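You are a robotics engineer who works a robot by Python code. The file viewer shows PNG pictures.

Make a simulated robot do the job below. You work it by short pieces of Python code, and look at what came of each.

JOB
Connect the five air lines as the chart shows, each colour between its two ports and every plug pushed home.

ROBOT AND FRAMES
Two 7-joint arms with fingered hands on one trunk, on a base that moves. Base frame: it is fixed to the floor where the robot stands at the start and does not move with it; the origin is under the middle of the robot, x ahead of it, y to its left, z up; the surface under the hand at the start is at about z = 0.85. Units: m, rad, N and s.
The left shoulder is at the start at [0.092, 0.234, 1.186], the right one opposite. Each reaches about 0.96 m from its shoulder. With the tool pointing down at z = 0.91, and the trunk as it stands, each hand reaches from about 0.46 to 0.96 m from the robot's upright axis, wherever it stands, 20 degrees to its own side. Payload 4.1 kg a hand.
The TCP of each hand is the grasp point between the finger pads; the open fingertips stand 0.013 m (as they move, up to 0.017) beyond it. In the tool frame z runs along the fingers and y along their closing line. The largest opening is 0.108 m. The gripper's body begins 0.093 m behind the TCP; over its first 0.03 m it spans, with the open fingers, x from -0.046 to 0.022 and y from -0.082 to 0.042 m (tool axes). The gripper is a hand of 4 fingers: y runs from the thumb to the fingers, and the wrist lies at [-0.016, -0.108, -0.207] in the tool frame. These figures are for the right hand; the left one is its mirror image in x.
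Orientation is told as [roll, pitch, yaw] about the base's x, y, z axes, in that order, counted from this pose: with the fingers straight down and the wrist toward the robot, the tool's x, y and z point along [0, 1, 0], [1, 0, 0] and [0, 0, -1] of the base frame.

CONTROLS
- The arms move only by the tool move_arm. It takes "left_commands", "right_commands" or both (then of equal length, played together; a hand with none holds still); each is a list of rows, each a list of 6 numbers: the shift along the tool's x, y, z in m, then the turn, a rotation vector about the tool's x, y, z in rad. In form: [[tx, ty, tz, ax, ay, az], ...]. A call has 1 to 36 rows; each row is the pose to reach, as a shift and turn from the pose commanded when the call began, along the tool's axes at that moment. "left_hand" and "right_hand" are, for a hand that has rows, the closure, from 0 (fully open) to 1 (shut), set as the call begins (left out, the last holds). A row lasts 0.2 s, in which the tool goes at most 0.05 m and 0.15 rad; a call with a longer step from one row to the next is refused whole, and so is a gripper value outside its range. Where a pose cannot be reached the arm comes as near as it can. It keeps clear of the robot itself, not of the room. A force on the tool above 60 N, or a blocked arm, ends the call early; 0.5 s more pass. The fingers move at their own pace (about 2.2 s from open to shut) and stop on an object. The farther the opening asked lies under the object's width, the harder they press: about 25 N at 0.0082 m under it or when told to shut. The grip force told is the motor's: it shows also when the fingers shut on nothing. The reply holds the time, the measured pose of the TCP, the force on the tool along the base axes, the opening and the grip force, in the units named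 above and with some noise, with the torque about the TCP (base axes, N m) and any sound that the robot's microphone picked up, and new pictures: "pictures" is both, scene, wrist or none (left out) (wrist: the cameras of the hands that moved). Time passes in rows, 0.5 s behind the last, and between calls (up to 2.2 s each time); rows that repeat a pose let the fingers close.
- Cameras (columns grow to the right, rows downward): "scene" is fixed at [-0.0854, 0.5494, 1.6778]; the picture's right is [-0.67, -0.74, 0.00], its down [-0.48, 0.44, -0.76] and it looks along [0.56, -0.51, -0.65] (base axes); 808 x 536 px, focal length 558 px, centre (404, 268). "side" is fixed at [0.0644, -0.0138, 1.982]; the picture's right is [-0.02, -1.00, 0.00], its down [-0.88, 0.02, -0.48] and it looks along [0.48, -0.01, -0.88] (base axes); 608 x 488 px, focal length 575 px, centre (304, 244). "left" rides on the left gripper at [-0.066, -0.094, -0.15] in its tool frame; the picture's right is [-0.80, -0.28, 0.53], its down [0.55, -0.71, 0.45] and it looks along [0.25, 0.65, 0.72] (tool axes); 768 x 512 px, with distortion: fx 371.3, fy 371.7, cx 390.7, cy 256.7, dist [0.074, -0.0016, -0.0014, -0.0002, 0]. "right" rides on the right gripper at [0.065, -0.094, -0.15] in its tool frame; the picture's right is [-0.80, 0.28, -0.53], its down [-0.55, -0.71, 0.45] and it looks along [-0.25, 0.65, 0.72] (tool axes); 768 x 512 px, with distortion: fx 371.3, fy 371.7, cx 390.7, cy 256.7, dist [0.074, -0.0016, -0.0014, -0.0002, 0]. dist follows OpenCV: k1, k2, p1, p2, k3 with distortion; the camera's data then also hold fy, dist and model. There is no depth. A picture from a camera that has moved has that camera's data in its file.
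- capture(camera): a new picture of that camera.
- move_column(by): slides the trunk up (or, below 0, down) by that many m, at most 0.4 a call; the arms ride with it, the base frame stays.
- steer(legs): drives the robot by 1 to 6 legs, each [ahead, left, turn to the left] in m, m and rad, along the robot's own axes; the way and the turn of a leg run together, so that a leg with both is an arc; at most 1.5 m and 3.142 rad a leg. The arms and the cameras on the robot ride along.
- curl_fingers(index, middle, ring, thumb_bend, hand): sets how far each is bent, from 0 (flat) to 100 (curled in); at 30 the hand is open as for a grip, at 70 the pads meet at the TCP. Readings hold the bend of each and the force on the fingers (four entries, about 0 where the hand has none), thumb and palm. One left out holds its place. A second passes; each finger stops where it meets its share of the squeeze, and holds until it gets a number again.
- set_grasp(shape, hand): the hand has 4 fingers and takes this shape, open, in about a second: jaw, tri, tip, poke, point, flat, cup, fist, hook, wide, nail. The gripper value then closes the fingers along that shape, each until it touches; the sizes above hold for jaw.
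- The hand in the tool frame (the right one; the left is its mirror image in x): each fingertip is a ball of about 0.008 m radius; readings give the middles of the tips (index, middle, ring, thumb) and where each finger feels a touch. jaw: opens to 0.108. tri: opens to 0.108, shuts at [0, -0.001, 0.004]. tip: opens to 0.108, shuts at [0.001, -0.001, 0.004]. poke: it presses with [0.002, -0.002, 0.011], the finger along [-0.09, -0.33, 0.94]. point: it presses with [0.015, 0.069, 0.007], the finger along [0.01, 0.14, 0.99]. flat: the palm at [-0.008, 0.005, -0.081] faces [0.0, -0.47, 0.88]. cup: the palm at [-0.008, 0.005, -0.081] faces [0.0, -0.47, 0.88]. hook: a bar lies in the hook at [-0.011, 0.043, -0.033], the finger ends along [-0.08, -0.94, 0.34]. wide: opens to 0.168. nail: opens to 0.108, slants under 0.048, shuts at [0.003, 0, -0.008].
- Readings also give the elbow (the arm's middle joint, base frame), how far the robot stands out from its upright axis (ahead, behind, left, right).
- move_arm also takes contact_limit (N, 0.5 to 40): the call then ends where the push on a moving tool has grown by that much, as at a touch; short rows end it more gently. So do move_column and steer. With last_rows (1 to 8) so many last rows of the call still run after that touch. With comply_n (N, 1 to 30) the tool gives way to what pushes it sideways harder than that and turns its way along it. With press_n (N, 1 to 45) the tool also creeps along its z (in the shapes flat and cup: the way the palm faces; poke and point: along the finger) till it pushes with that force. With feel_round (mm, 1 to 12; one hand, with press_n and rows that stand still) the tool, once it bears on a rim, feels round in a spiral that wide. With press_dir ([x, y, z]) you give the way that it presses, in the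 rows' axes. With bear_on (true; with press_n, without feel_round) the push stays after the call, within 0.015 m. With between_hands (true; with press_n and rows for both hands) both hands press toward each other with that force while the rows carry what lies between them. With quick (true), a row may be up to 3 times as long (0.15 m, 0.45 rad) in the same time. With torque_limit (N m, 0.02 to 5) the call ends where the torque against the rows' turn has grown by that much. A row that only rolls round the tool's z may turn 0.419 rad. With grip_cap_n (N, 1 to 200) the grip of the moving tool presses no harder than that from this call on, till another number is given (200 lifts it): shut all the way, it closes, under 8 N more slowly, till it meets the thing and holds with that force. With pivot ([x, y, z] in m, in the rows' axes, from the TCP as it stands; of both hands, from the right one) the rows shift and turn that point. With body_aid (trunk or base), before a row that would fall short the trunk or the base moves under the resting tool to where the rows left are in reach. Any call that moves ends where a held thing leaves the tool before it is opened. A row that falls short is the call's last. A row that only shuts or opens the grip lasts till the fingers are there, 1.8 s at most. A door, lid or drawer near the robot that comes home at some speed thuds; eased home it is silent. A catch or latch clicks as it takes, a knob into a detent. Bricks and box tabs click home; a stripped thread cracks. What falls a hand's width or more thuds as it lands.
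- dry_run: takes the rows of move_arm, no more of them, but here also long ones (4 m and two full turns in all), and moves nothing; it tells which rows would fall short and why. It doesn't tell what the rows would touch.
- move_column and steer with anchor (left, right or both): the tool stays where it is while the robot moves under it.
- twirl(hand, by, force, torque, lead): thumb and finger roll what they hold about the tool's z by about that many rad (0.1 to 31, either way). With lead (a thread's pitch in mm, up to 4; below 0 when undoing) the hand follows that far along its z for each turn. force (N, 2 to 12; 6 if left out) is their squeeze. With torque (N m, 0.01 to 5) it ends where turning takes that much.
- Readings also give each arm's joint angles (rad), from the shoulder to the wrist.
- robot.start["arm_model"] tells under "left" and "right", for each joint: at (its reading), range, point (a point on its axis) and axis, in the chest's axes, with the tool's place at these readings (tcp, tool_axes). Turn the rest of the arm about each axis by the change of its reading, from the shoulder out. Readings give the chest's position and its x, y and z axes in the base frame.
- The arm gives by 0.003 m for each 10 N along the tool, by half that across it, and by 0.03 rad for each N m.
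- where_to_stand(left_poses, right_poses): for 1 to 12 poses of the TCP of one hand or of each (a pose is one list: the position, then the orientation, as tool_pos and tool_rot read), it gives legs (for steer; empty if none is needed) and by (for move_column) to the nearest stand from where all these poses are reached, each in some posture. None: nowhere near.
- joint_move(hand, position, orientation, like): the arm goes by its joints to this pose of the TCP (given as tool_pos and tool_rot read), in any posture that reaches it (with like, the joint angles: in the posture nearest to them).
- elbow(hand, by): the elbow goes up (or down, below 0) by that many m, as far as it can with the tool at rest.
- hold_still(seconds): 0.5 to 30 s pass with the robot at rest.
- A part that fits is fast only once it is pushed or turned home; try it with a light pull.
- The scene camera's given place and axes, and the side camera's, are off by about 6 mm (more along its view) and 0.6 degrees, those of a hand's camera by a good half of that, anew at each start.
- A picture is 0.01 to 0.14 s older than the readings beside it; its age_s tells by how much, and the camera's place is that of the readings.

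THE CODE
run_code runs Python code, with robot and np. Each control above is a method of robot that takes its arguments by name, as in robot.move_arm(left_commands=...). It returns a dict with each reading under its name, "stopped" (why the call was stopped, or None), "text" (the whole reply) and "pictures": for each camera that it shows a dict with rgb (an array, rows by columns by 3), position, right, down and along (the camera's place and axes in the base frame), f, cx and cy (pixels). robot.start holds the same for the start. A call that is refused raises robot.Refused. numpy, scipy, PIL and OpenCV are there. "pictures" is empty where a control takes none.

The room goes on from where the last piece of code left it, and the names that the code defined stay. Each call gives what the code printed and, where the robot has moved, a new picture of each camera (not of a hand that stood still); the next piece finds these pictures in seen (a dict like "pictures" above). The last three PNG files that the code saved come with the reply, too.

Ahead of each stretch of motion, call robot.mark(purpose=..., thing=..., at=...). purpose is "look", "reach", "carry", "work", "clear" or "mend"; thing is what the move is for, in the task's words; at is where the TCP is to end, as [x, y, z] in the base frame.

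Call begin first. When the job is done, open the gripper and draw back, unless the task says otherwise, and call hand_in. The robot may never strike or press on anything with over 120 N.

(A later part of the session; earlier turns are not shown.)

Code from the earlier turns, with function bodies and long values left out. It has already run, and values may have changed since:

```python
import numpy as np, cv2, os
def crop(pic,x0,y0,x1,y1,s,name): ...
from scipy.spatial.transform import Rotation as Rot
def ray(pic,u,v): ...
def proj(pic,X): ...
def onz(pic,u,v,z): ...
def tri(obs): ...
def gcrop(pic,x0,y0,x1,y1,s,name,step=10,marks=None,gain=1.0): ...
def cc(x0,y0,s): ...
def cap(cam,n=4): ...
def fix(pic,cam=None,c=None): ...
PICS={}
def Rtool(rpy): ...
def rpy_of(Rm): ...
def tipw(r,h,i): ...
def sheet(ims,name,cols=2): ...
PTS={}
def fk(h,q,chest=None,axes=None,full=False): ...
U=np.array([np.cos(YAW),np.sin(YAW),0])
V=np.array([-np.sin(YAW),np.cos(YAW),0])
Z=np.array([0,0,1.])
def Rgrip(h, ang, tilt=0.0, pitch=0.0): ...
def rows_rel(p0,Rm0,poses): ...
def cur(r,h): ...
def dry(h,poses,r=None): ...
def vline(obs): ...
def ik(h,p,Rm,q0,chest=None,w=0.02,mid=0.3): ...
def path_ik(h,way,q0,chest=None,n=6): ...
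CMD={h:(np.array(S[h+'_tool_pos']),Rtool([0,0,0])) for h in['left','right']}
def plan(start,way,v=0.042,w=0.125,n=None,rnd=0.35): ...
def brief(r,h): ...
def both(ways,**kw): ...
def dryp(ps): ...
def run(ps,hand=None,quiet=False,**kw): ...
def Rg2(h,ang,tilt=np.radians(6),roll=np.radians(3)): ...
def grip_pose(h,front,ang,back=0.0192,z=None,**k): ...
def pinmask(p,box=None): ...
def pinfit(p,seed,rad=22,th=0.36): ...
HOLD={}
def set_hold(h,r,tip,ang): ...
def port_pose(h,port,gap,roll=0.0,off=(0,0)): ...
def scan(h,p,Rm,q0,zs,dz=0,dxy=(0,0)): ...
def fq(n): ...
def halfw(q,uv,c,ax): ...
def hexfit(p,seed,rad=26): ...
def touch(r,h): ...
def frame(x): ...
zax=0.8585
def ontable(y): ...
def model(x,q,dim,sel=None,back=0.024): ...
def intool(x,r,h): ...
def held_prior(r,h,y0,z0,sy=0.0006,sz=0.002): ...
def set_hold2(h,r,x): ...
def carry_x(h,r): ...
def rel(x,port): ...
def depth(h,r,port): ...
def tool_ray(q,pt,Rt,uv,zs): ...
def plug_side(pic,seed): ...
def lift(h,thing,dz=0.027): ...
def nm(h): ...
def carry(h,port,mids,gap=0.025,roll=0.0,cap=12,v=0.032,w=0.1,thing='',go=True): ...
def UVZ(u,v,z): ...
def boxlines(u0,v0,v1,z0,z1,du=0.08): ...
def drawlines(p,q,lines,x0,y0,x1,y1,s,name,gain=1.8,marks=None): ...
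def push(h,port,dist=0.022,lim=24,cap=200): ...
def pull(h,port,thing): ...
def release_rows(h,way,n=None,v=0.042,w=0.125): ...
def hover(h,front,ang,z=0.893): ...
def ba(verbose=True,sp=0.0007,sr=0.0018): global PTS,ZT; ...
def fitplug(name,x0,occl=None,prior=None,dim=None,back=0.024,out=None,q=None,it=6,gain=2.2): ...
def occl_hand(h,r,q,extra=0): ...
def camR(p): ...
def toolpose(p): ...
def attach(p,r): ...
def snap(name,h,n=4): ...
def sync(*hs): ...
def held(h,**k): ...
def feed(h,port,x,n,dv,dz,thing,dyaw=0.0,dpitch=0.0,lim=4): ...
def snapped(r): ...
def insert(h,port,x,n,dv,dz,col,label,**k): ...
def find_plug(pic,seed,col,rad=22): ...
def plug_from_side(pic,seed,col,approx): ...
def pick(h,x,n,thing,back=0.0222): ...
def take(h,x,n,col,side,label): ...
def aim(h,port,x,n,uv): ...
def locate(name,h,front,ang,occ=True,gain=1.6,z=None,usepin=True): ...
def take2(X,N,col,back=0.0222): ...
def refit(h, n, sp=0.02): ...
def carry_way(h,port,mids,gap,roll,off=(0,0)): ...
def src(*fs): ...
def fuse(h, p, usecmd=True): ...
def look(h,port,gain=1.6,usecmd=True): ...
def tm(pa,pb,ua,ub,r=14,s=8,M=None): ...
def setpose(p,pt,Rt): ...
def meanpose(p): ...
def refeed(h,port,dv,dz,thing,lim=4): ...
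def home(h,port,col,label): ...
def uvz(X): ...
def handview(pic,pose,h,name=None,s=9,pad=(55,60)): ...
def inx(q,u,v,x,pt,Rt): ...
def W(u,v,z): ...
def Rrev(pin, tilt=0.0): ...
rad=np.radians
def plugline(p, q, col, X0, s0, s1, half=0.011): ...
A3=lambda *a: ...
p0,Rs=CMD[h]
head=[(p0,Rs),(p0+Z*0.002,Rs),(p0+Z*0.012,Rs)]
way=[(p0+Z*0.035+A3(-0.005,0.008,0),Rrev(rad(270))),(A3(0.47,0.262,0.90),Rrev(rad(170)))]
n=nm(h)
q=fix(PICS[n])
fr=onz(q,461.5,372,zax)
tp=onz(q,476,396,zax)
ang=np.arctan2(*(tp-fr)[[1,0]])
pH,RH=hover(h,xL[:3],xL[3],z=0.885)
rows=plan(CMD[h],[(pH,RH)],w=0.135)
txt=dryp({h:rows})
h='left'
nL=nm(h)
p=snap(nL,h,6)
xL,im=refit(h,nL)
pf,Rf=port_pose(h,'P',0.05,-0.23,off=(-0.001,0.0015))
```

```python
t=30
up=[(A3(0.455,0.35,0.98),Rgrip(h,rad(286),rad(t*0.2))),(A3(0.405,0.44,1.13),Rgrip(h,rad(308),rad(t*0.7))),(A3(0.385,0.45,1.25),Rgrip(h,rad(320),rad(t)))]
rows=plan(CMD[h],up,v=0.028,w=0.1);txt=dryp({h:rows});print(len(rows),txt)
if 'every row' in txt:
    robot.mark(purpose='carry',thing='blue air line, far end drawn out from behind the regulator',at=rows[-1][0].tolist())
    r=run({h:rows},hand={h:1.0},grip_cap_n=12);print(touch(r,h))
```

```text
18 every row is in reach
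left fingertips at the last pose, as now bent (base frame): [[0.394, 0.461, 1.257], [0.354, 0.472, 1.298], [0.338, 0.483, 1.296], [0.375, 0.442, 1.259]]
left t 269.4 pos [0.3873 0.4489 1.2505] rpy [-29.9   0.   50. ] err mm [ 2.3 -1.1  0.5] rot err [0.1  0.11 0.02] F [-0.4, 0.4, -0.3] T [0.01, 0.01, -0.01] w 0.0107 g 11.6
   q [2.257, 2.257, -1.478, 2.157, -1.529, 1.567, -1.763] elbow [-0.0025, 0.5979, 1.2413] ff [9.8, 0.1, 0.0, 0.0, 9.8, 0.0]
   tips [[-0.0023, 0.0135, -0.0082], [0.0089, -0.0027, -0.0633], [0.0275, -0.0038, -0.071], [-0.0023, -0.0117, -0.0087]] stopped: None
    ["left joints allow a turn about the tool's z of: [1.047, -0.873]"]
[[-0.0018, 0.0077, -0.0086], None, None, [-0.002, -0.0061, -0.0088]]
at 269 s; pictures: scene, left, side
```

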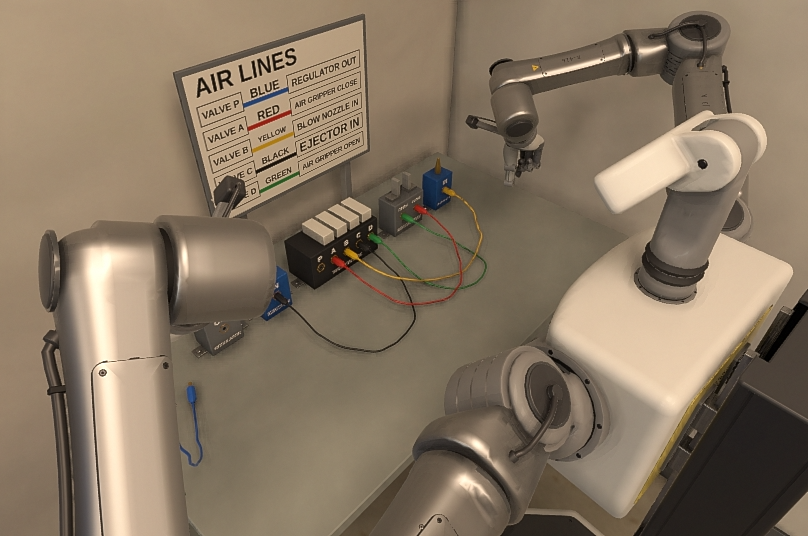

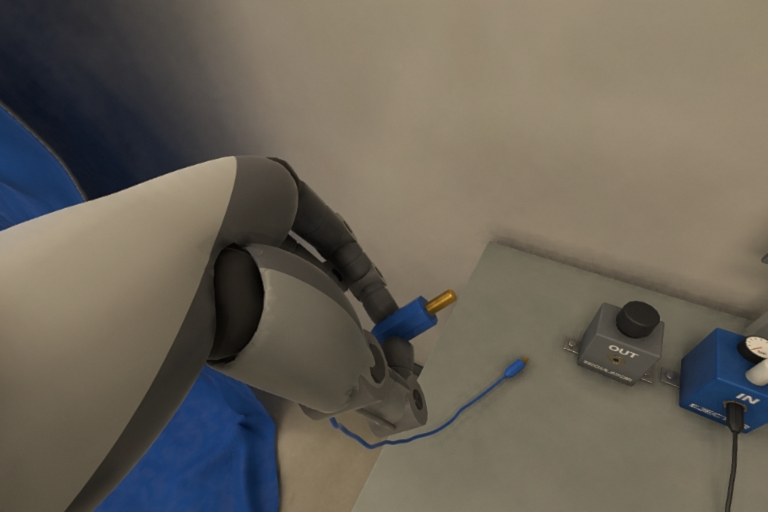

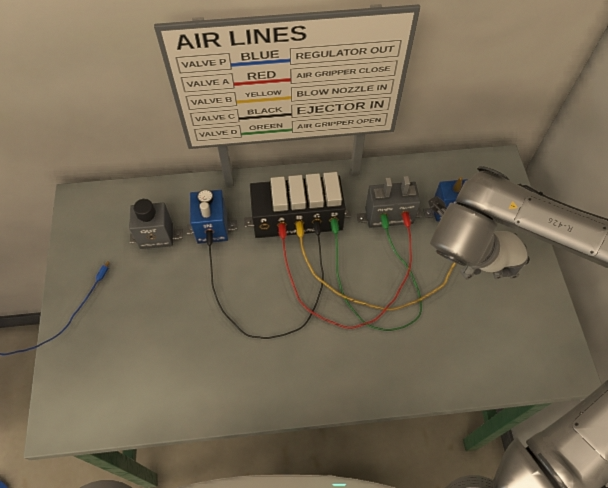

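```python
h='left';sync(h)
pf,Rf=port_pose(h,'P',0.048,-0.23,off=(-0.001,0.0015))
dn=[(A3(0.43,0.27,1.17),Rgrip(h,rad(336),rad(22))),(A3(0.525,0.09,1.01),Rot.from_rotvec(U*-0.12).as_matrix()@Rgrip(h,rad(356),rad(6))),(pf-U*0.02+Z*0.03+V*0.003,Rf),(pf,Rf)]
rows=plan(CMD[h],dn,v=0.032,w=0.1);txt=dryp({h:rows+[(pf+U*0.035,Rf),(pf+U*0.07,Rf)]});print(len(rows),txt)
if 'every row' in txt:
    robot.mark(purpose='carry',thing='blue air line plug to VALVE P',at=pf.tolist())
    r=run({h:rows});print(touch(r,h))
    xL,nL=look(h,'P')
```

```text
21 every row is in reach
left fingertips at the last pose, as now bent (base frame): [[0.681, 0.066, 0.901], [0.673, 0.062, 0.959], [0.656, 0.061, 0.968], [0.683, 0.042, 0.908]]
left t 274.4 pos [0.6074 0.044  0.8965] rpy [ 3.8 13.3 97.6] err mm [-4.3 -1.3  0. ] rot err [-0.29  0.19  0.04] F [-0.2, -0.1, 0.3] T [0.0, 0.02, 0.01] w 0.0106 g 12.2
   q [1.658, 0.508, -1.7, 1.262, -1.419, 1.635, -0.436] elbow [0.473, 0.2709, 1.2347] ff [9.7, 0.1, 0.0, 0.1, 9.8, 0.1]
   tips [[-0.0023, 0.0135, -0.0082], [0.0089, -0.0027, -0.0633], [0.0275, -0.0038, -0.071], [-0.0023, -0.0117, -0.0087]] stopped: None
    ["left joints allow a turn about the tool's z of: [4.538, -4.189]"]
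[[-0.0021, 0.0087, -0.01], None, None, [-0.0018, -0.0059, -0.0097]]
poses mm [[-0.8, -0.2, -0.8], [-1.8, -0.5, 0.4], [2.5, 0.8, 0.4]]
L79 front [0.6323 0.0482 0.9052] yaw/pitch/roll [  5.   -1.4 -16.8] sd [0.3 0.2 0.7] [0.5 1.2 1.2] n 92 rms 0.48 z0 -0.0099
in tool (array([-0.0228, -0.0015, -0.0106]), array([-0.9987, -0.0402, -0.031 ]), array([-0.002 , -0.0007, -0.0099]), np.float64(0.020832310980833883))
tip-port U,V,Z mm [-50.5  -1.3   1.8] yaw err 0.1 pitch -1.4
port predicted [564.7555 225.3502]
at 274 s; pictures: scene, left, side, a.png
```

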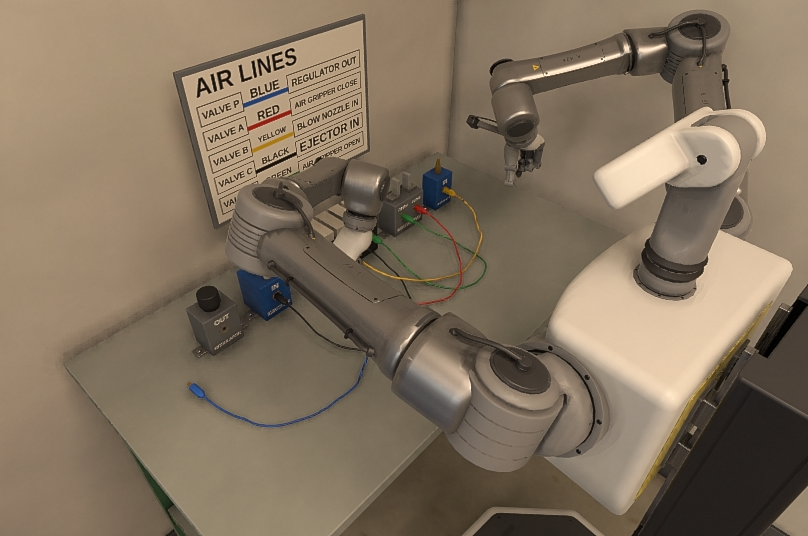

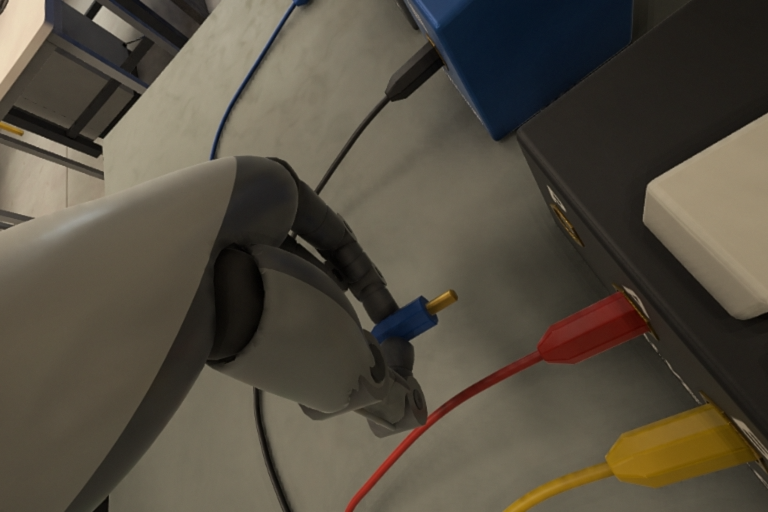

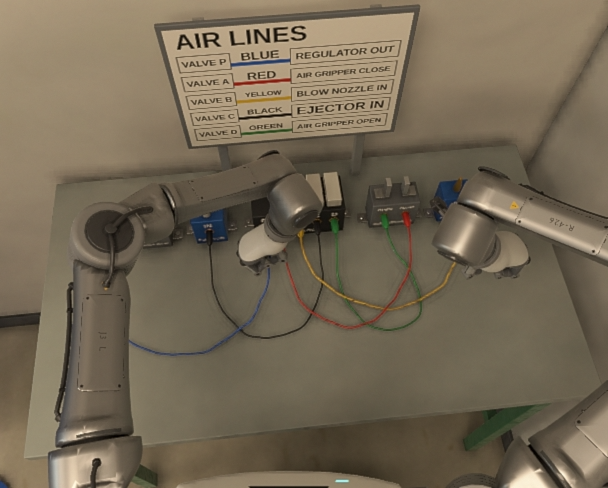

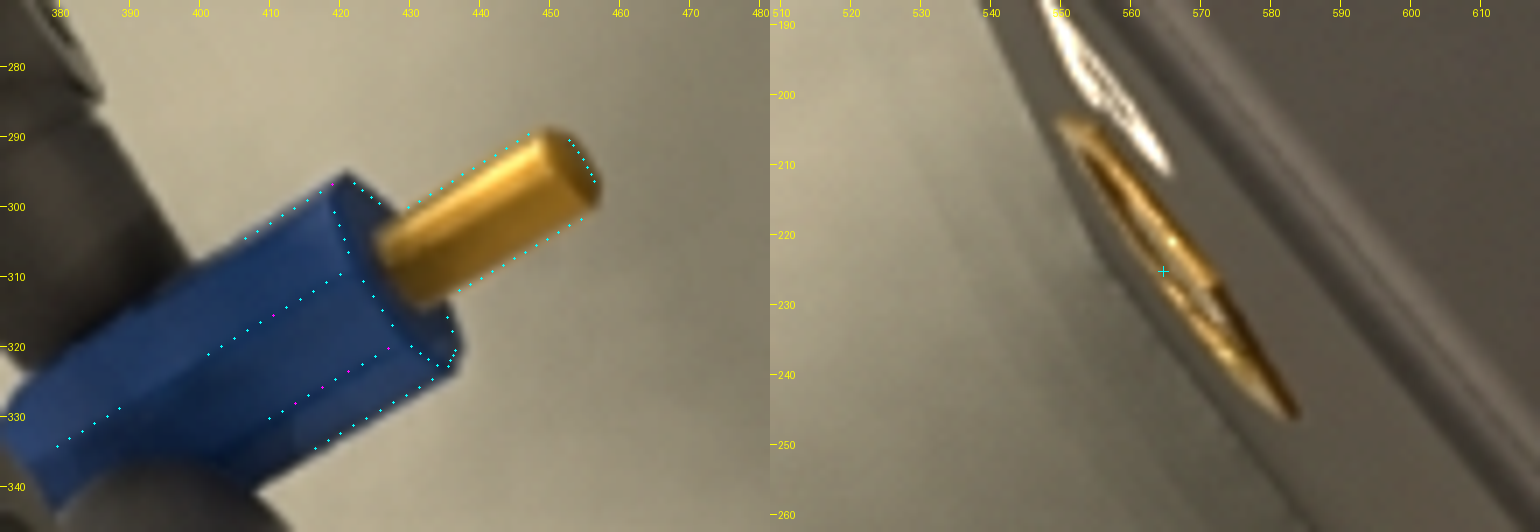

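```python
h='left';dv,dz=aim(h,'P',xL,nL,(565.9,224.4))
r,o=feed(h,'P',xL,nL,dv-0.0005,dz+0.0019,'blue air line plug into VALVE P',dpitch=np.radians(2.0))
n1=nm(h);p=snap(n1,h);o2=depth(h,p['r'],'P')
gcrop(p,350,250,510,440,6,'a.png',20,gain=1.9)
if (o[0]+o2[0])/2>4.3: home(h,'P','blue','VALVE P')
```

```text
port seen-model U,V mm 0.5 0.1  move V,Z mm 1.4 -1.8
hold tip [-0.0368 -0.0021 -0.011 ] ax [-0.9987 -0.0402 -0.031 ]
left t 278.3 pos [0.6665 0.0496 0.8958] rpy [ 1.3 13.1 96.9] err mm [0. 0. 0.] rot err [ 0.29 -0.36 -0.15] F [-0.1, 0.6, -0.4] T [-0.02, 0.01, -0.02] w 0.0106 g 11.7
   q [1.655, 0.454, -1.712, 1.052, -1.456, 1.628, -0.578] elbow [0.4722, 0.2502, 1.2264] ff [9.9, 0.0, 0.0, 0.1, 9.3, 0.0]
   tips [[-0.0023, 0.0135, -0.0082], [0.0089, -0.0027, -0.0633], [0.0275, -0.0038, -0.071], [-0.0023, -0.0117, -0.0087]] stopped: stopped in row 17 (left hand): the force on the tool changed by as much as was asked; the commanded pose now lies on the row's line, as far along as the tool got
    ["left joints allow a turn about the tool's z of: [2.094, -6.283]", "stopped in row 17 (left hand): the force on the tool changed by as much as was asked; the commanded pose now lies on the row's line, as far along as the tool got"]
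   tip-port U,V,Z mm [ 6.6 -1.2  3.1] F(U,V,Z) [-0.   0.6 -0.4] touch [[-0.0024, 0.0075, -0.0091], None, None, [-0.0023, -0.0058, -0.0091]]
   tip-port U,V,Z mm [ 5.5 -0.7  2.3] F(U,V,Z) [-0.   0.6 -0.4] touch [[-0.0024, 0.0075, -0.0091], None, None, [-0.0023, -0.0058, -0.0091]]
left t 280.8 pos [0.6756 0.0513 0.8947] rpy [ 1.4 13.  97. ] err mm [-8.2 -0.  -0.7] rot err [0.05 0.11 0.  ] F [-21.4, 1.7, 0.2] T [-0.03, -0.15, 0.12] w 0.0087 g 25.0
   q [1.648, 0.424, -1.714, 0.974, -1.456, 1.634, -0.63] elbow [0.4745, 0.2422, 1.2229] ff [23.0, 0.0, 0.0, 0.1, 19.6, 0.0]
   tips [[-0.0023, 0.0135, -0.0082], [0.0089, -0.0027, -0.0633], [0.0275, -0.0038, -0.071], [-0.0023, -0.0098, -0.009]] stopped: None
    ["left joints allow a turn about the tool's z of: [2.094, -1.047]", 'heard: snap']
   tip-port U,V,Z mm [15.8 -0.3  1.9] F(U,V,Z) [-21.2   3.5   0.2] touch [[-0.0029, 0.0093, -0.0078], None, None, [-0.0017, -0.0055, -0.0089]]
['heard: snap']
   tip-port U,V,Z mm [12.8 -2.   3.1] F(U,V,Z) [2.8 0.6 0.2] touch [[-0.0044, 0.0086, -0.0085], None, None, [-0.0019, -0.0054, -0.0084]]
None []
SNAPPED
at 282 s; pictures: scene, left, side, a.png, b.png
```

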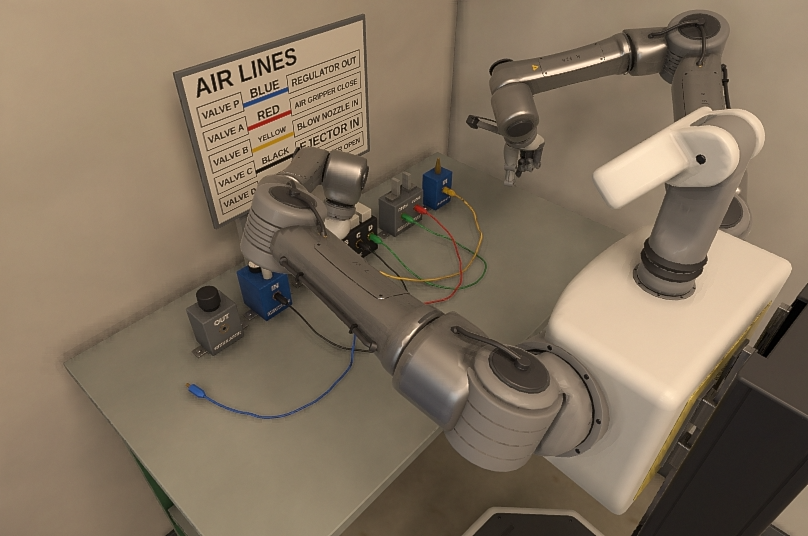

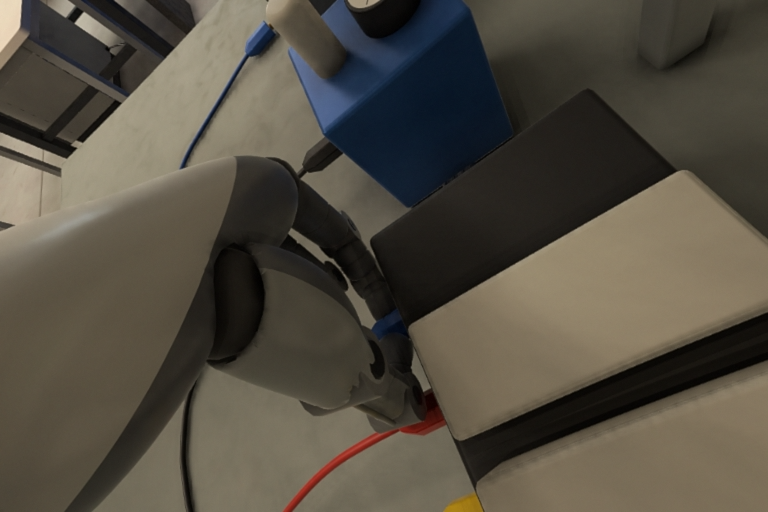

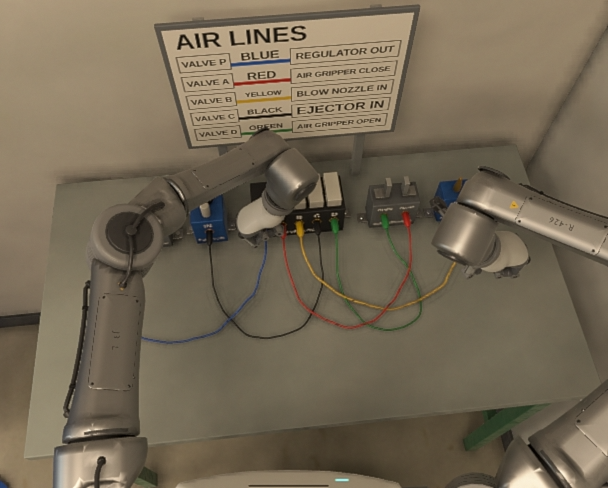

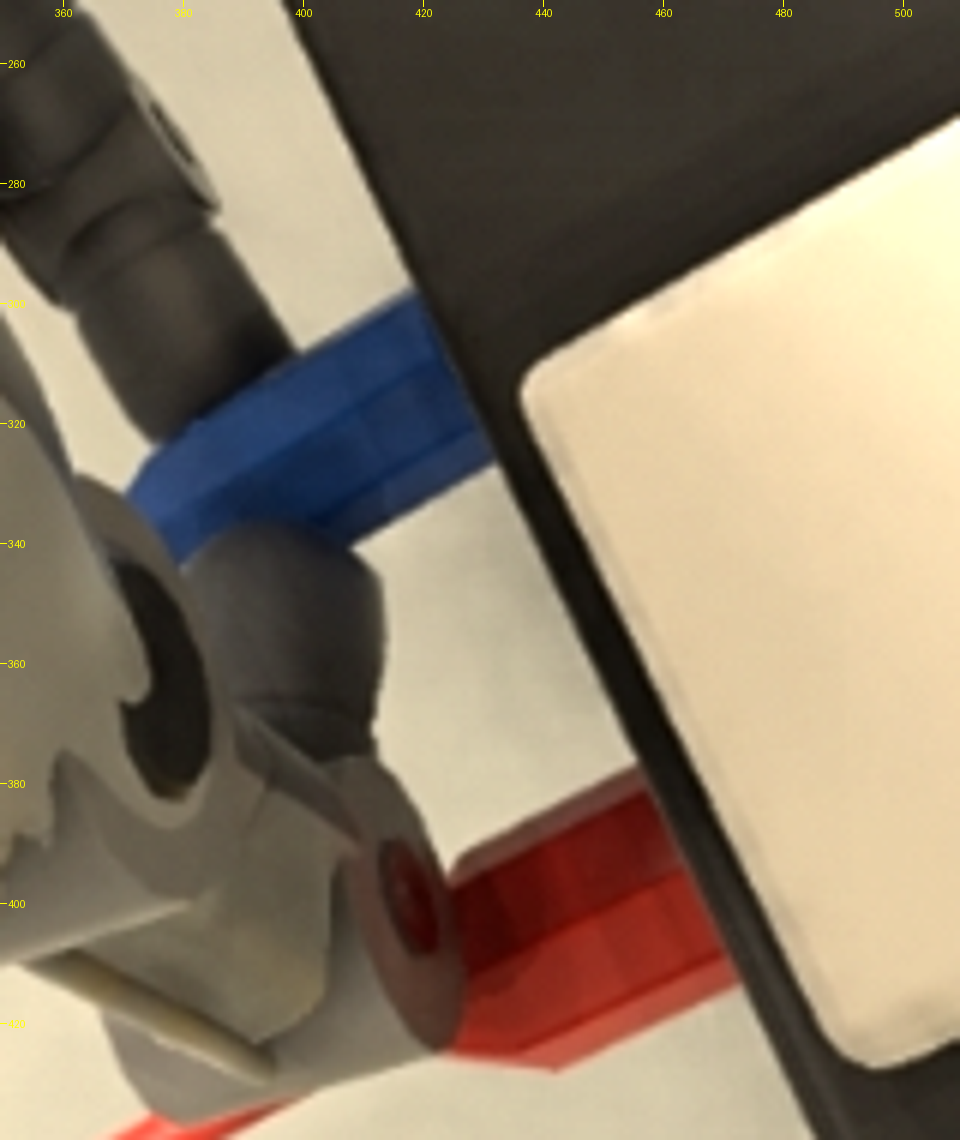

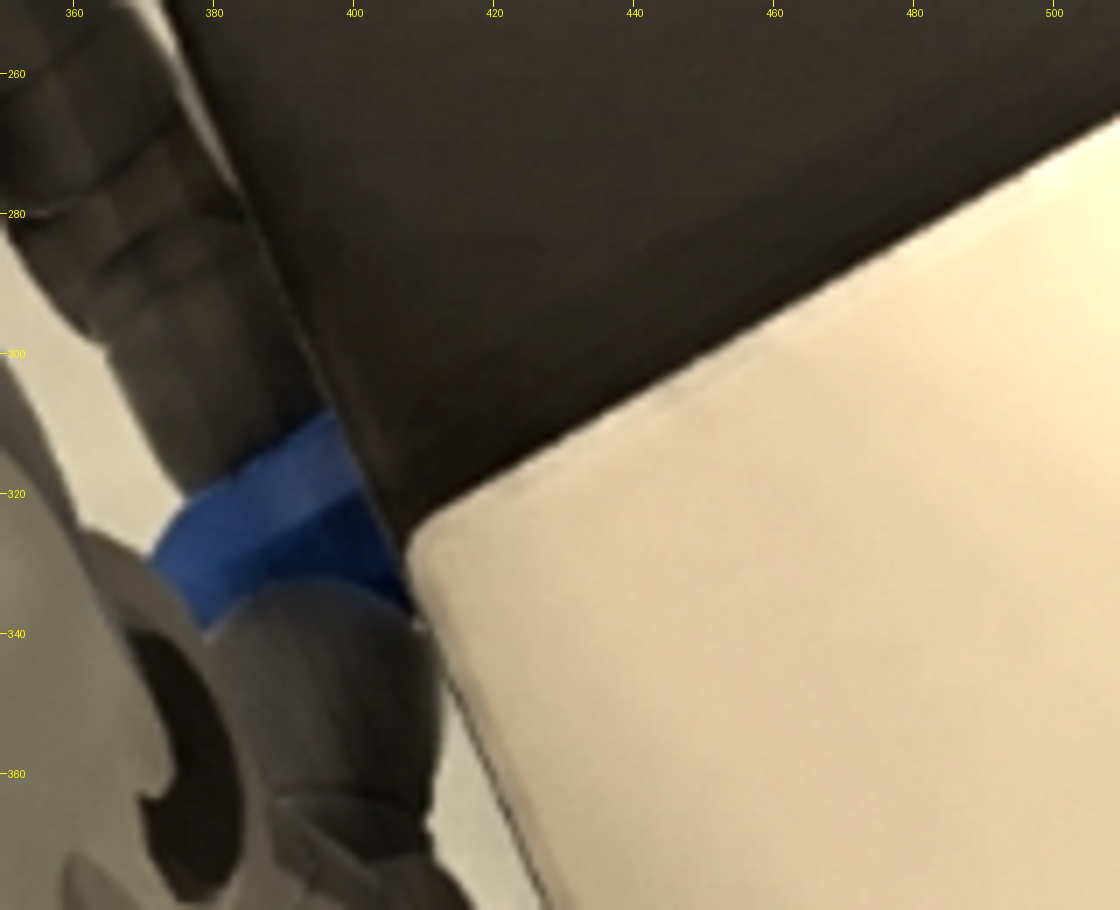

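```python
h='left';s,_=cap('scene',8);PICS['scene7']=s
frT,anT=plug_from_side(s,(197,391),'blue',rad(15))
gcrop(s,170,365,240,425,10,'b.png',10,marks=[proj(fix(s),np.r_[frT[:2],zax])],gain=1.4)
pH,RH=hover(h,frT,anT,z=0.89)
p0,Rs=CMD[h];rv=Rot.from_matrix(RH@Rs.T).as_rotvec();print(np.degrees(rv),pH)
way=[(A3(0.62,0.085,0.96),Rot.from_rotvec(rv*0.2).as_matrix()@Rs),(np.r_[pH[:2]+[-0.005,-0.05],0.945],Rot.from_rotvec(rv*0.92).as_matrix()@Rs),(pH,RH)]
rowsL=release_rows(h,way);txt=dryp({h:rowsL});print(len(rowsL),txt)
if 'every row' in txt and abs(anT-rad(15))<0.6:
    robot.mark(purpose='reach',thing='blue air line, plug for REGULATOR OUT',at=pH.tolist())
    r=run({h:rowsL},hand={h:0.77})
    nL=nm(h);p=snap(nL,h,6);fuse(h,p);xL,im=locate(nL,h,frT,anT,usepin=True);im.save('a.png')
```

```text
blue front [0.6287 0.3994 0.8585] dir 10.9
[13.1186  0.7219  4.0156] [0.6069 0.3953 0.89  ]
16 every row is in reach
left fingertips at the last pose, as now bent (base frame): [[0.606, 0.41, 0.897], [0.597, 0.392, 0.952], [0.579, 0.387, 0.96], [0.609, 0.387, 0.899]]
left t 286.6 pos [0.6061 0.3958 0.8905] rpy [  0.4   0.1 100.8] err mm [-0.8  0.5  0.5] rot err [-0.13  0.38 -0.02] F [-0.6, -0.9, 0.2] T [0.04, -0.02, 0.02] w 0.0238 g 0.1
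   q [1.599, 1.084, -1.878, 1.48, -1.703, 1.59, -0.689] elbow [0.385, 0.471, 1.2633] ff [0.0, 0.0, 0.1, 0.0, 0.0, 0.1]
   tips [[-0.0015, 0.02, -0.0083], [0.0088, -0.0044, -0.0521], [0.0277, -0.0083, -0.06], [0.0003, -0.0209, -0.0088]] stopped: None
    ["left joints allow a turn about the tool's z of: [1.745, -4.189]"]
poses mm [[-0.5, -0.5, -0.7], [-0.2, 0.5, 0.6], [0.6, -0.0, 0.1]]
L82 front [0.6287 0.4003 0.8585] yaw/pitch/roll [12.8  0.   1.6] sd [0.1 0.1 0.1] [0.3 0.2 0.9] n 91 rms 0.41
in tool (array([-0.0232,  0.0008,  0.0313]), array([-0.9994,  0.0329, -0.0059]))
at 287 s; pictures: scene, left, side, b.png, a.png
```

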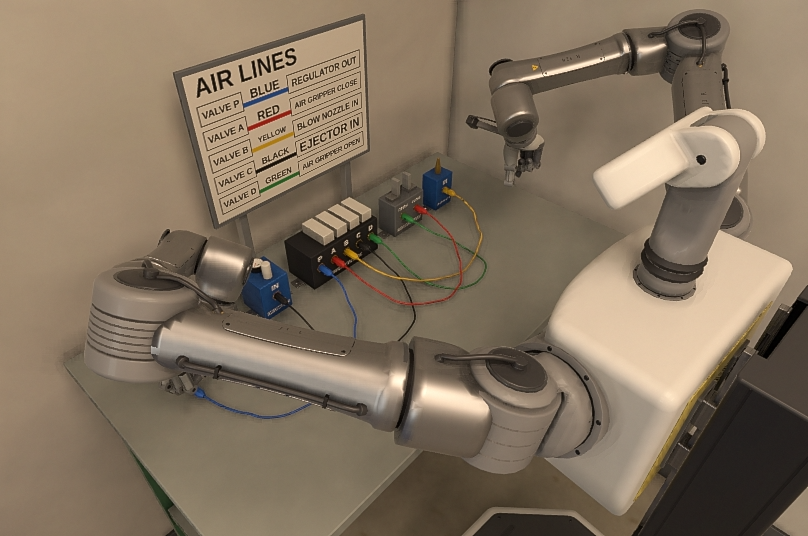

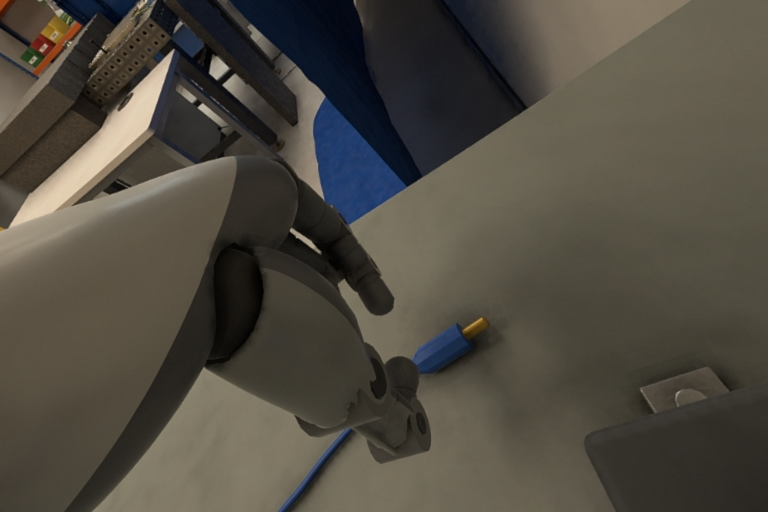

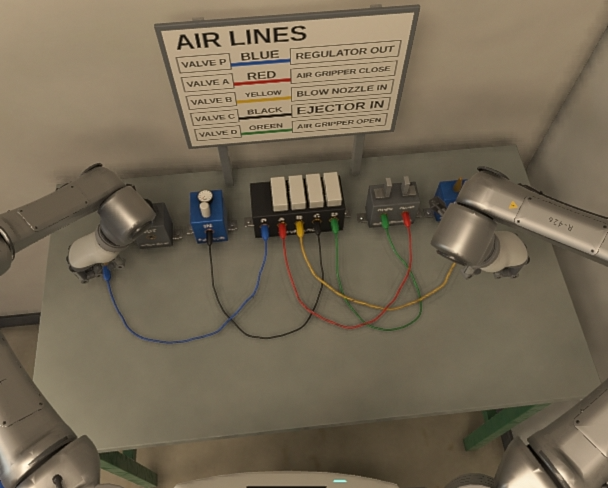

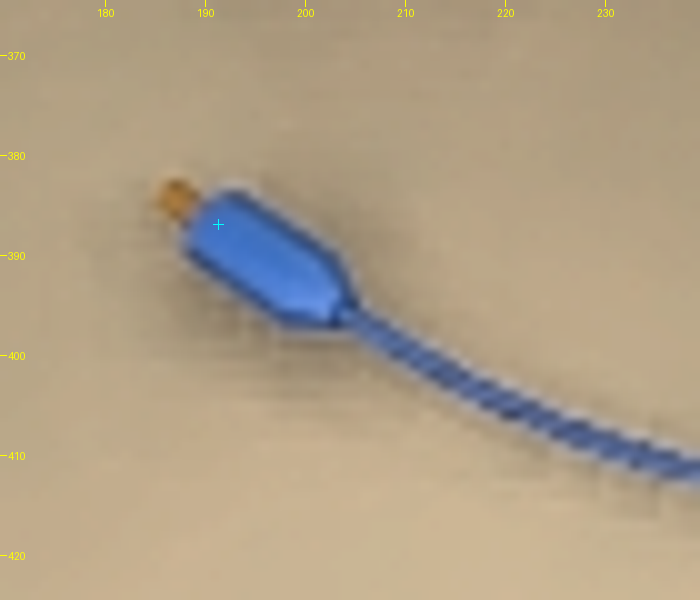

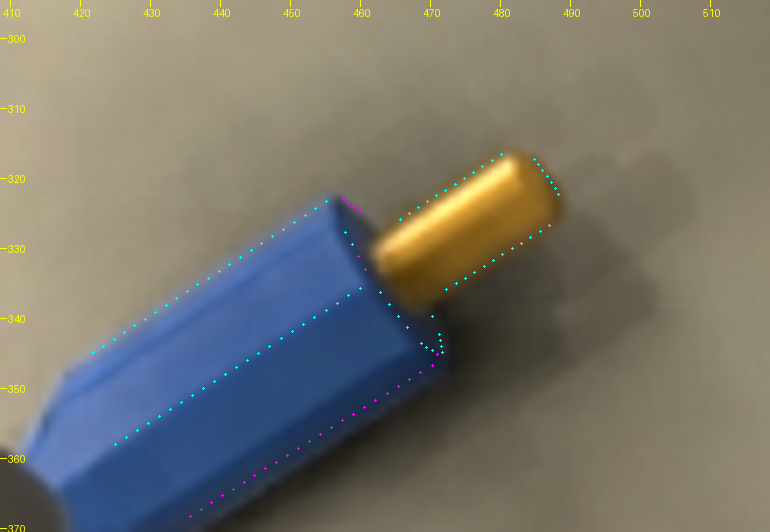

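```python
h='left'
r=pick(h,xL,nL,'blue air line, plug for REGULATOR OUT',back=0.0218)
r=lift(h,'blue air line plug to REGULATOR OUT')
nL=nm(h);p=snap(nL,h,6);fuse(h,p);xL,im=refit(h,nL);set_hold2(h,p['r'],xL);im.save('b.png')
sync(h);pf,Rf=port_pose(h,'REG',0.048,-0.2,off=(-0.001,0.0015));p0,Rs=CMD[h]
rv=Rot.from_matrix(Rf@Rs.T).as_rotvec()
rows=plan(CMD[h],[((p0+pf)/2+Z*0.012-U*0.008,Rot.from_rotvec(rv*0.5).as_matrix()@Rs),(pf,Rf)],v=0.02,w=0.06)
txt=dryp({h:rows+[(pf+U*0.035,Rf),(pf+U*0.07,Rf)]});print(len(rows),txt)
if 'every row' in txt and abs(HOLD[h]['tip'][0]+0.0365)<0.003:
    robot.mark(purpose='carry',thing='blue air line plug to REGULATOR OUT',at=pf.tolist())
    r=run({h:rows},hand={h:1.0},grip_cap_n=12);print(touch(r,h))
    xL,nL=look(h,'REG')
```

```text
left t 289.2 pos [0.6057 0.3973 0.8514] rpy [  0.2  -0.2 102.6] err mm [0. 0. 0.] rot err [ 0.13  0.21 -0.14] F [0.1, -0.3, 0.4] T [-0.01, 0.0, 0.0] w 0.0241 g 0.0
   q [1.534, 1.04, -1.883, 1.435, -1.723, 1.553, -0.644] elbow [0.393, 0.4639, 1.2387] ff [0.4, 0.0, 0.1, 0.0, 0.0, 0.1]
   tips [[-0.0015, 0.02, -0.0083], [0.0088, -0.0044, -0.0521], [0.0277, -0.0083, -0.06], [0.0003, -0.0209, -0.0088]] stopped: stopped in row 9 (left hand): the force on the tool changed by as much as was asked; the commanded pose now lies on the row's line, as far along as the tool got
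    ["left joints allow a turn about the tool's z of: [1.92, -4.014]", "stopped in row 9 (left hand): the force on the tool changed by as much as was asked; the commanded pose now lies on the row's line, as far along as the tool got"]
left t 291.6 pos [0.6066 0.3976 0.8505] rpy [  0.2  -0.3 102.6] err mm [0. 0. 0.] rot err [ 0.24  0.23 -0.14] F [-1.4, 0.4, 3.2] T [0.01, -0.04, 0.01] w 0.0107 g 5.6
   q [1.532, 1.038, -1.883, 1.435, -1.723, 1.553, -0.642] elbow [0.3932, 0.4632, 1.2378] ff [7.4, 0.0, 0.0, 0.0, 4.9, 0.0]
   tips [[-0.0028, 0.0135, -0.0087], [0.009, -0.0032, -0.0623], [0.0271, -0.0055, -0.0702], [-0.0008, -0.0129, -0.0091]] stopped: None
    ["left joints allow a turn about the tool's z of: [1.92, -4.014]"]
[[-0.0042, 0.0079, -0.0053], None, None, [-0.0009, -0.0069, -0.0095]]
left t 292.8 pos [0.6062 0.3973 0.8738] rpy [  0.2  -0.2 102.6] err mm [-0.4 -0.3 -3.7] rot err [-0.11 -0.03 -0.  ] F [0.1, 0.3, -0.6] T [0.01, 0.01, -0.02] w 0.0108 g 4.7
   q [1.569, 1.066, -1.873, 1.459, -1.709, 1.587, -0.658] elbow [0.3868, 0.4708, 1.254] ff [4.5, 0.0, 0.0, 0.0, 4.5, 0.1]
   tips [[-0.0028, 0.0135, -0.0087], [0.009, -0.0032, -0.0623], [0.0271, -0.0055, -0.0702], [-0.0008, -0.0129, -0.0091]] stopped: None
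    ["left joints allow a turn about the tool's z of: [1.92, -4.014]"]
[[-0.0027, 0.0066, -0.0086], None, None, [-0.0007, -0.0056, -0.0089]]
poses mm [[-0.5, -0.5, -0.3], [0.0, 0.1, -1.7], [0.4, 0.4, 2.0]]
L83 front [0.6289 0.4017 0.8846] yaw/pitch/roll [14.4  0.4 -3.2] sd [0.2 0.3 0.6] [0.7 1.  1. ] n 104 rms 0.52 z0 -0.0088
in tool (array([-0.0231, -0.0005, -0.0091]), array([-0.9995,  0.0308, -0.0078]), array([-0.002 , -0.0012, -0.009 ]), np.float64(0.021151430290206313))
hold tip [-0.0371 -0.0001 -0.0092] ax [-0.9995  0.0308 -0.0078]
8 every row is in reach
left fingertips at the last pose, as now bent (base frame): [[0.663, 0.309, 0.903], [0.651, 0.304, 0.959], [0.634, 0.303, 0.967], [0.663, 0.284, 0.909]]
left t 295.3 pos [0.5913 0.2888 0.896 ] rpy [ 0.1 11.8 93.3] err mm [-0.3  0.6  0.4] rot err [-0.33 -0.05  0.27] F [-1.1, -0.1, -0.3] T [0.0, 0.01, 0.02] w 0.0091 g 12.0
   q [1.592, 1.061, -1.759, 1.634, -1.641, 1.515, -0.637] elbow [0.3898, 0.4618, 1.2637] ff [10.4, 0.1, 0.0, 0.0, 10.4, 0.1]
   tips [[-0.0028, 0.0119, -0.0077], [0.0085, -0.0029, -0.0631], [0.0271, -0.0055, -0.0702], [-0.0022, -0.0121, -0.0091]] stopped: None
    ["left joints allow a turn about the tool's z of: [1.745, -4.363]"]
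[[-0.0039, 0.0078, -0.0082], None, None, [-0.0013, -0.0059, -0.009]]
poses mm [[-1.0, -0.0, 0.2], [0.4, 0.3, 0.1], [0.6, -0.3, -0.3]]
L84 front [0.614  0.2908 0.904 ] yaw/pitch/roll [  4.   -1.9 -17. ] sd [0.2 0.3 0.7] [0.6 1.5 1. ] n 86 rms 0.26 z0 -0.0086
in tool (array([-0.0232, -0.0007, -0.0082]), array([-0.9994,  0.0181,  0.0305]), array([-0.002 , -0.0011, -0.0088]), np.float64(0.021178763877755837))
tip-port U,V,Z mm [-48.6  -1.1   0.5] yaw err -0.9 pitch -1.9
port predicted [556.2081 225.6583]
at 295 s; pictures: scene, left, side, b.png, a.png
```

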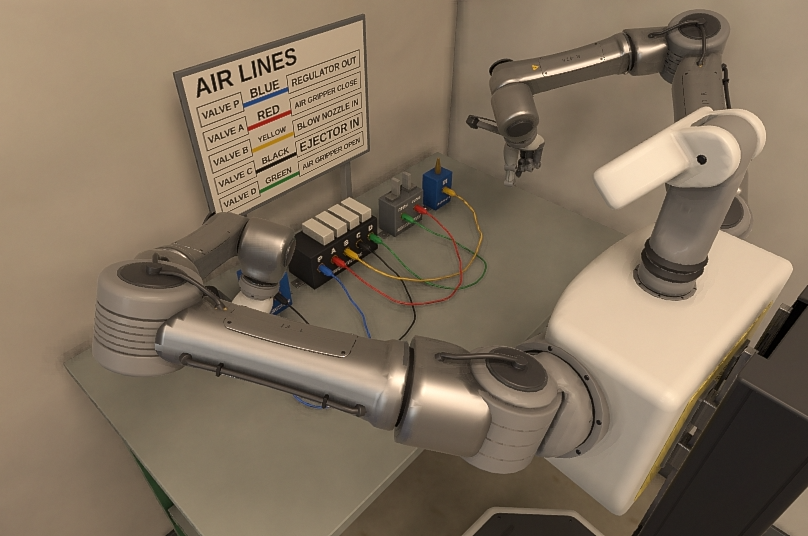

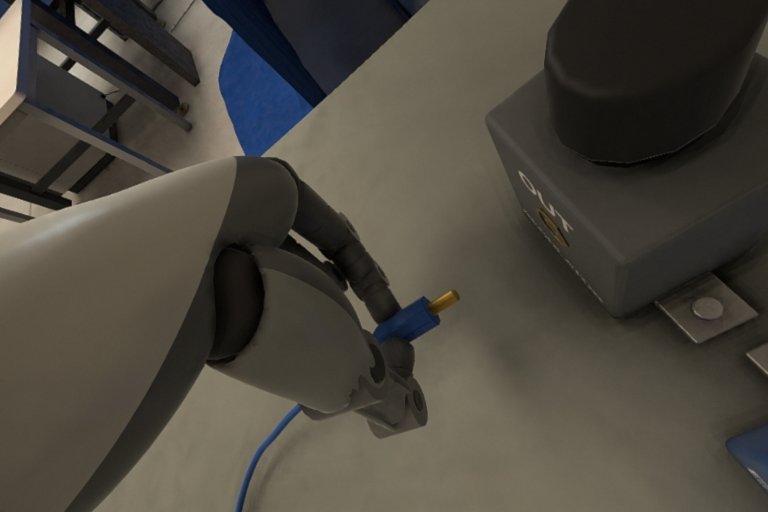

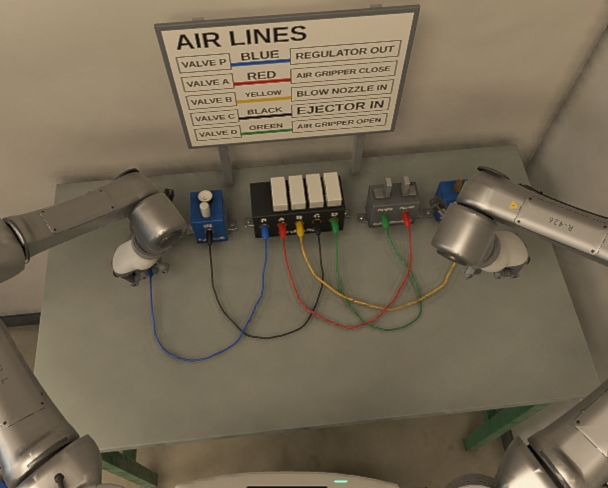

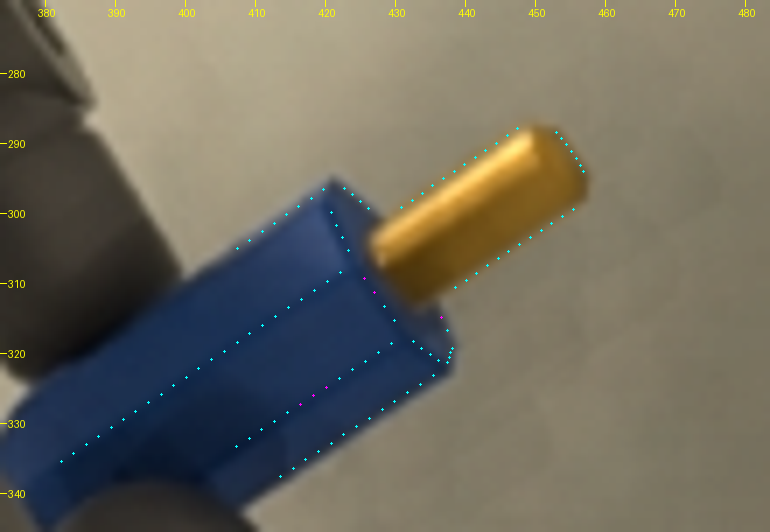

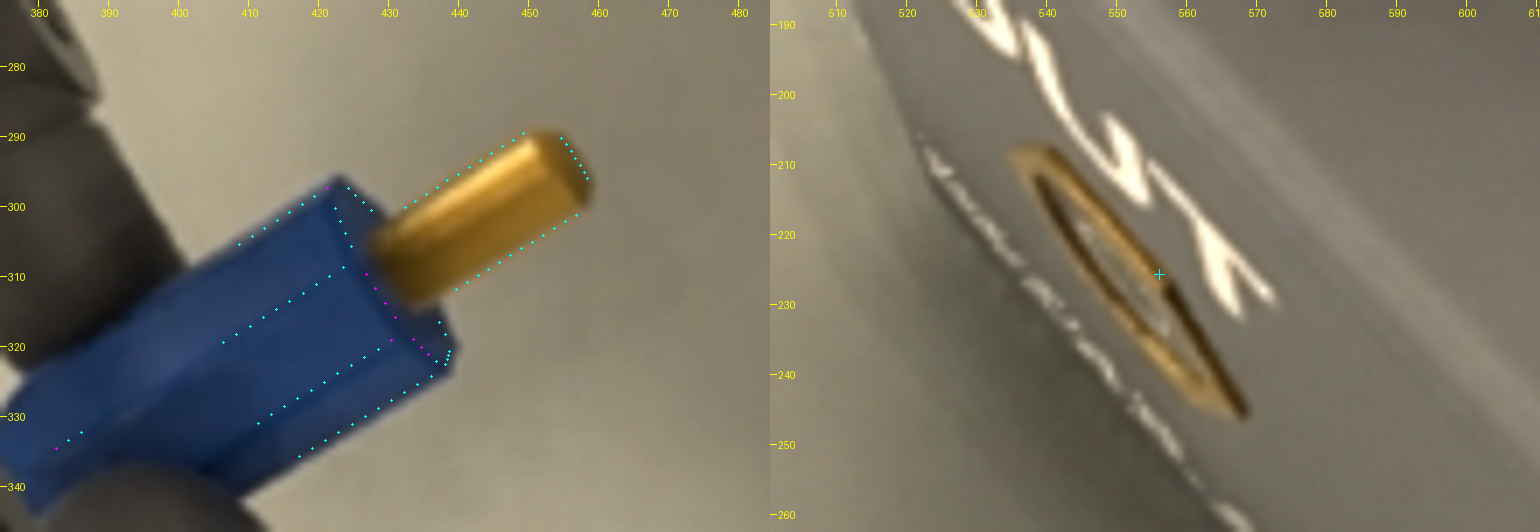

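```python
h='left';dv,dz=aim(h,'REG',xL,nL,(550.9,226.5))
PTS['REG']=PTS['REG']-U*0.0017
r,o=feed(h,'REG',xL,nL,dv-0.0001,dz-0.0002,'blue air line plug into REGULATOR OUT',dyaw=rad(1.0),dpitch=rad(0.5))
n1=nm(h);p=snap(n1,h);o2=depth(h,p['r'],'REG')
gcrop(p,350,250,510,380,7,'a.png',20,gain=1.9)
if (o[0]+o2[0])/2>4.0: home(h,'REG','blue','REGULATOR OUT')
```

```text
port seen-model U,V mm -1.7 0.9  move V,Z mm 2.0 -0.5
hold tip [-0.0372 -0.0004 -0.0078] ax [-0.9994  0.0181  0.0305]
left t 299.1 pos [0.6432 0.2955 0.8971] rpy [-0.8 11.5 94.2] err mm [0. 0. 0.] rot err [ 0.36 -0.26  0.05] F [-1.0, -0.4, -1.5] T [0.0, -0.01, -0.01] w 0.0091 g 12.2
   q [1.587, 0.988, -1.761, 1.429, -1.63, 1.506, -0.744] elbow [0.4057, 0.4392, 1.2557] ff [10.2, 0.1, 0.0, 0.0, 10.0, 0.0]
   tips [[-0.0028, 0.0119, -0.0077], [0.0085, -0.0029, -0.0631], [0.0271, -0.0055, -0.0702], [-0.0022, -0.0121, -0.0091]] stopped: stopped in row 16 (left hand): the force on the tool changed by as much as was asked; the commanded pose now lies on the row's line, as far along as the tool got
    ["left joints allow a turn about the tool's z of: [1.745, -4.363]", "stopped in row 16 (left hand): the force on the tool changed by as much as was asked; the commanded pose now lies on the row's line, as far along as the tool got"]
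   tip-port U,V,Z mm [5.6 2.1 2.2] F(U,V,Z) [-1.  -0.3 -1.5] touch [[-0.0027, 0.0083, -0.008], None, None, [-0.0015, -0.0062, -0.0087]]
   tip-port U,V,Z mm [5.9 1.9 1.5] F(U,V,Z) [-1.  -0.3 -1.5] touch [[-0.0027, 0.0083, -0.008], None, None, [-0.0015, -0.0062, -0.0087]]
left t 301.6 pos [0.654  0.2954 0.8945] rpy [-0.7 11.4 94.1] err mm [-7.3 -1.6 -2.3] rot err [ 0.03  0.09 -0.1 ] F [-20.1, -2.8, -0.2] T [0.03, -0.16, 0.05] w 0.0086 g 24.8
   q [1.578, 0.96, -1.758, 1.365, -1.627, 1.504, -0.784] elbow [0.4114, 0.4334, 1.2519] ff [20.8, 0.0, 0.0, 0.0, 21.8, 0.0]
   tips [[-0.0028, 0.0119, -0.0077], [0.0089, -0.0032, -0.0638], [0.0271, -0.0055, -0.0702], [-0.0022, -0.0121, -0.0091]] stopped: None
    ["left joints allow a turn about the tool's z of: [1.745, -4.538]", 'heard: snap']
   tip-port U,V,Z mm [16.4  1.  -0.5] F(U,V,Z) [-20.3  -1.1  -0.2] touch [[-0.0031, 0.0064, -0.0089], None, None, [-0.0024, -0.0067, -0.0092]]
['heard: snap']
   tip-port U,V,Z mm [15.6  1.   1.5] F(U,V,Z) [ 0.7 -1.3 -1. ] touch [[-0.0027, 0.0063, -0.0079], None, None, [-0.0021, -0.0053, -0.009]]
None []
SNAPPED
at 303 s; pictures: scene, left, side, a.png, b.png
```

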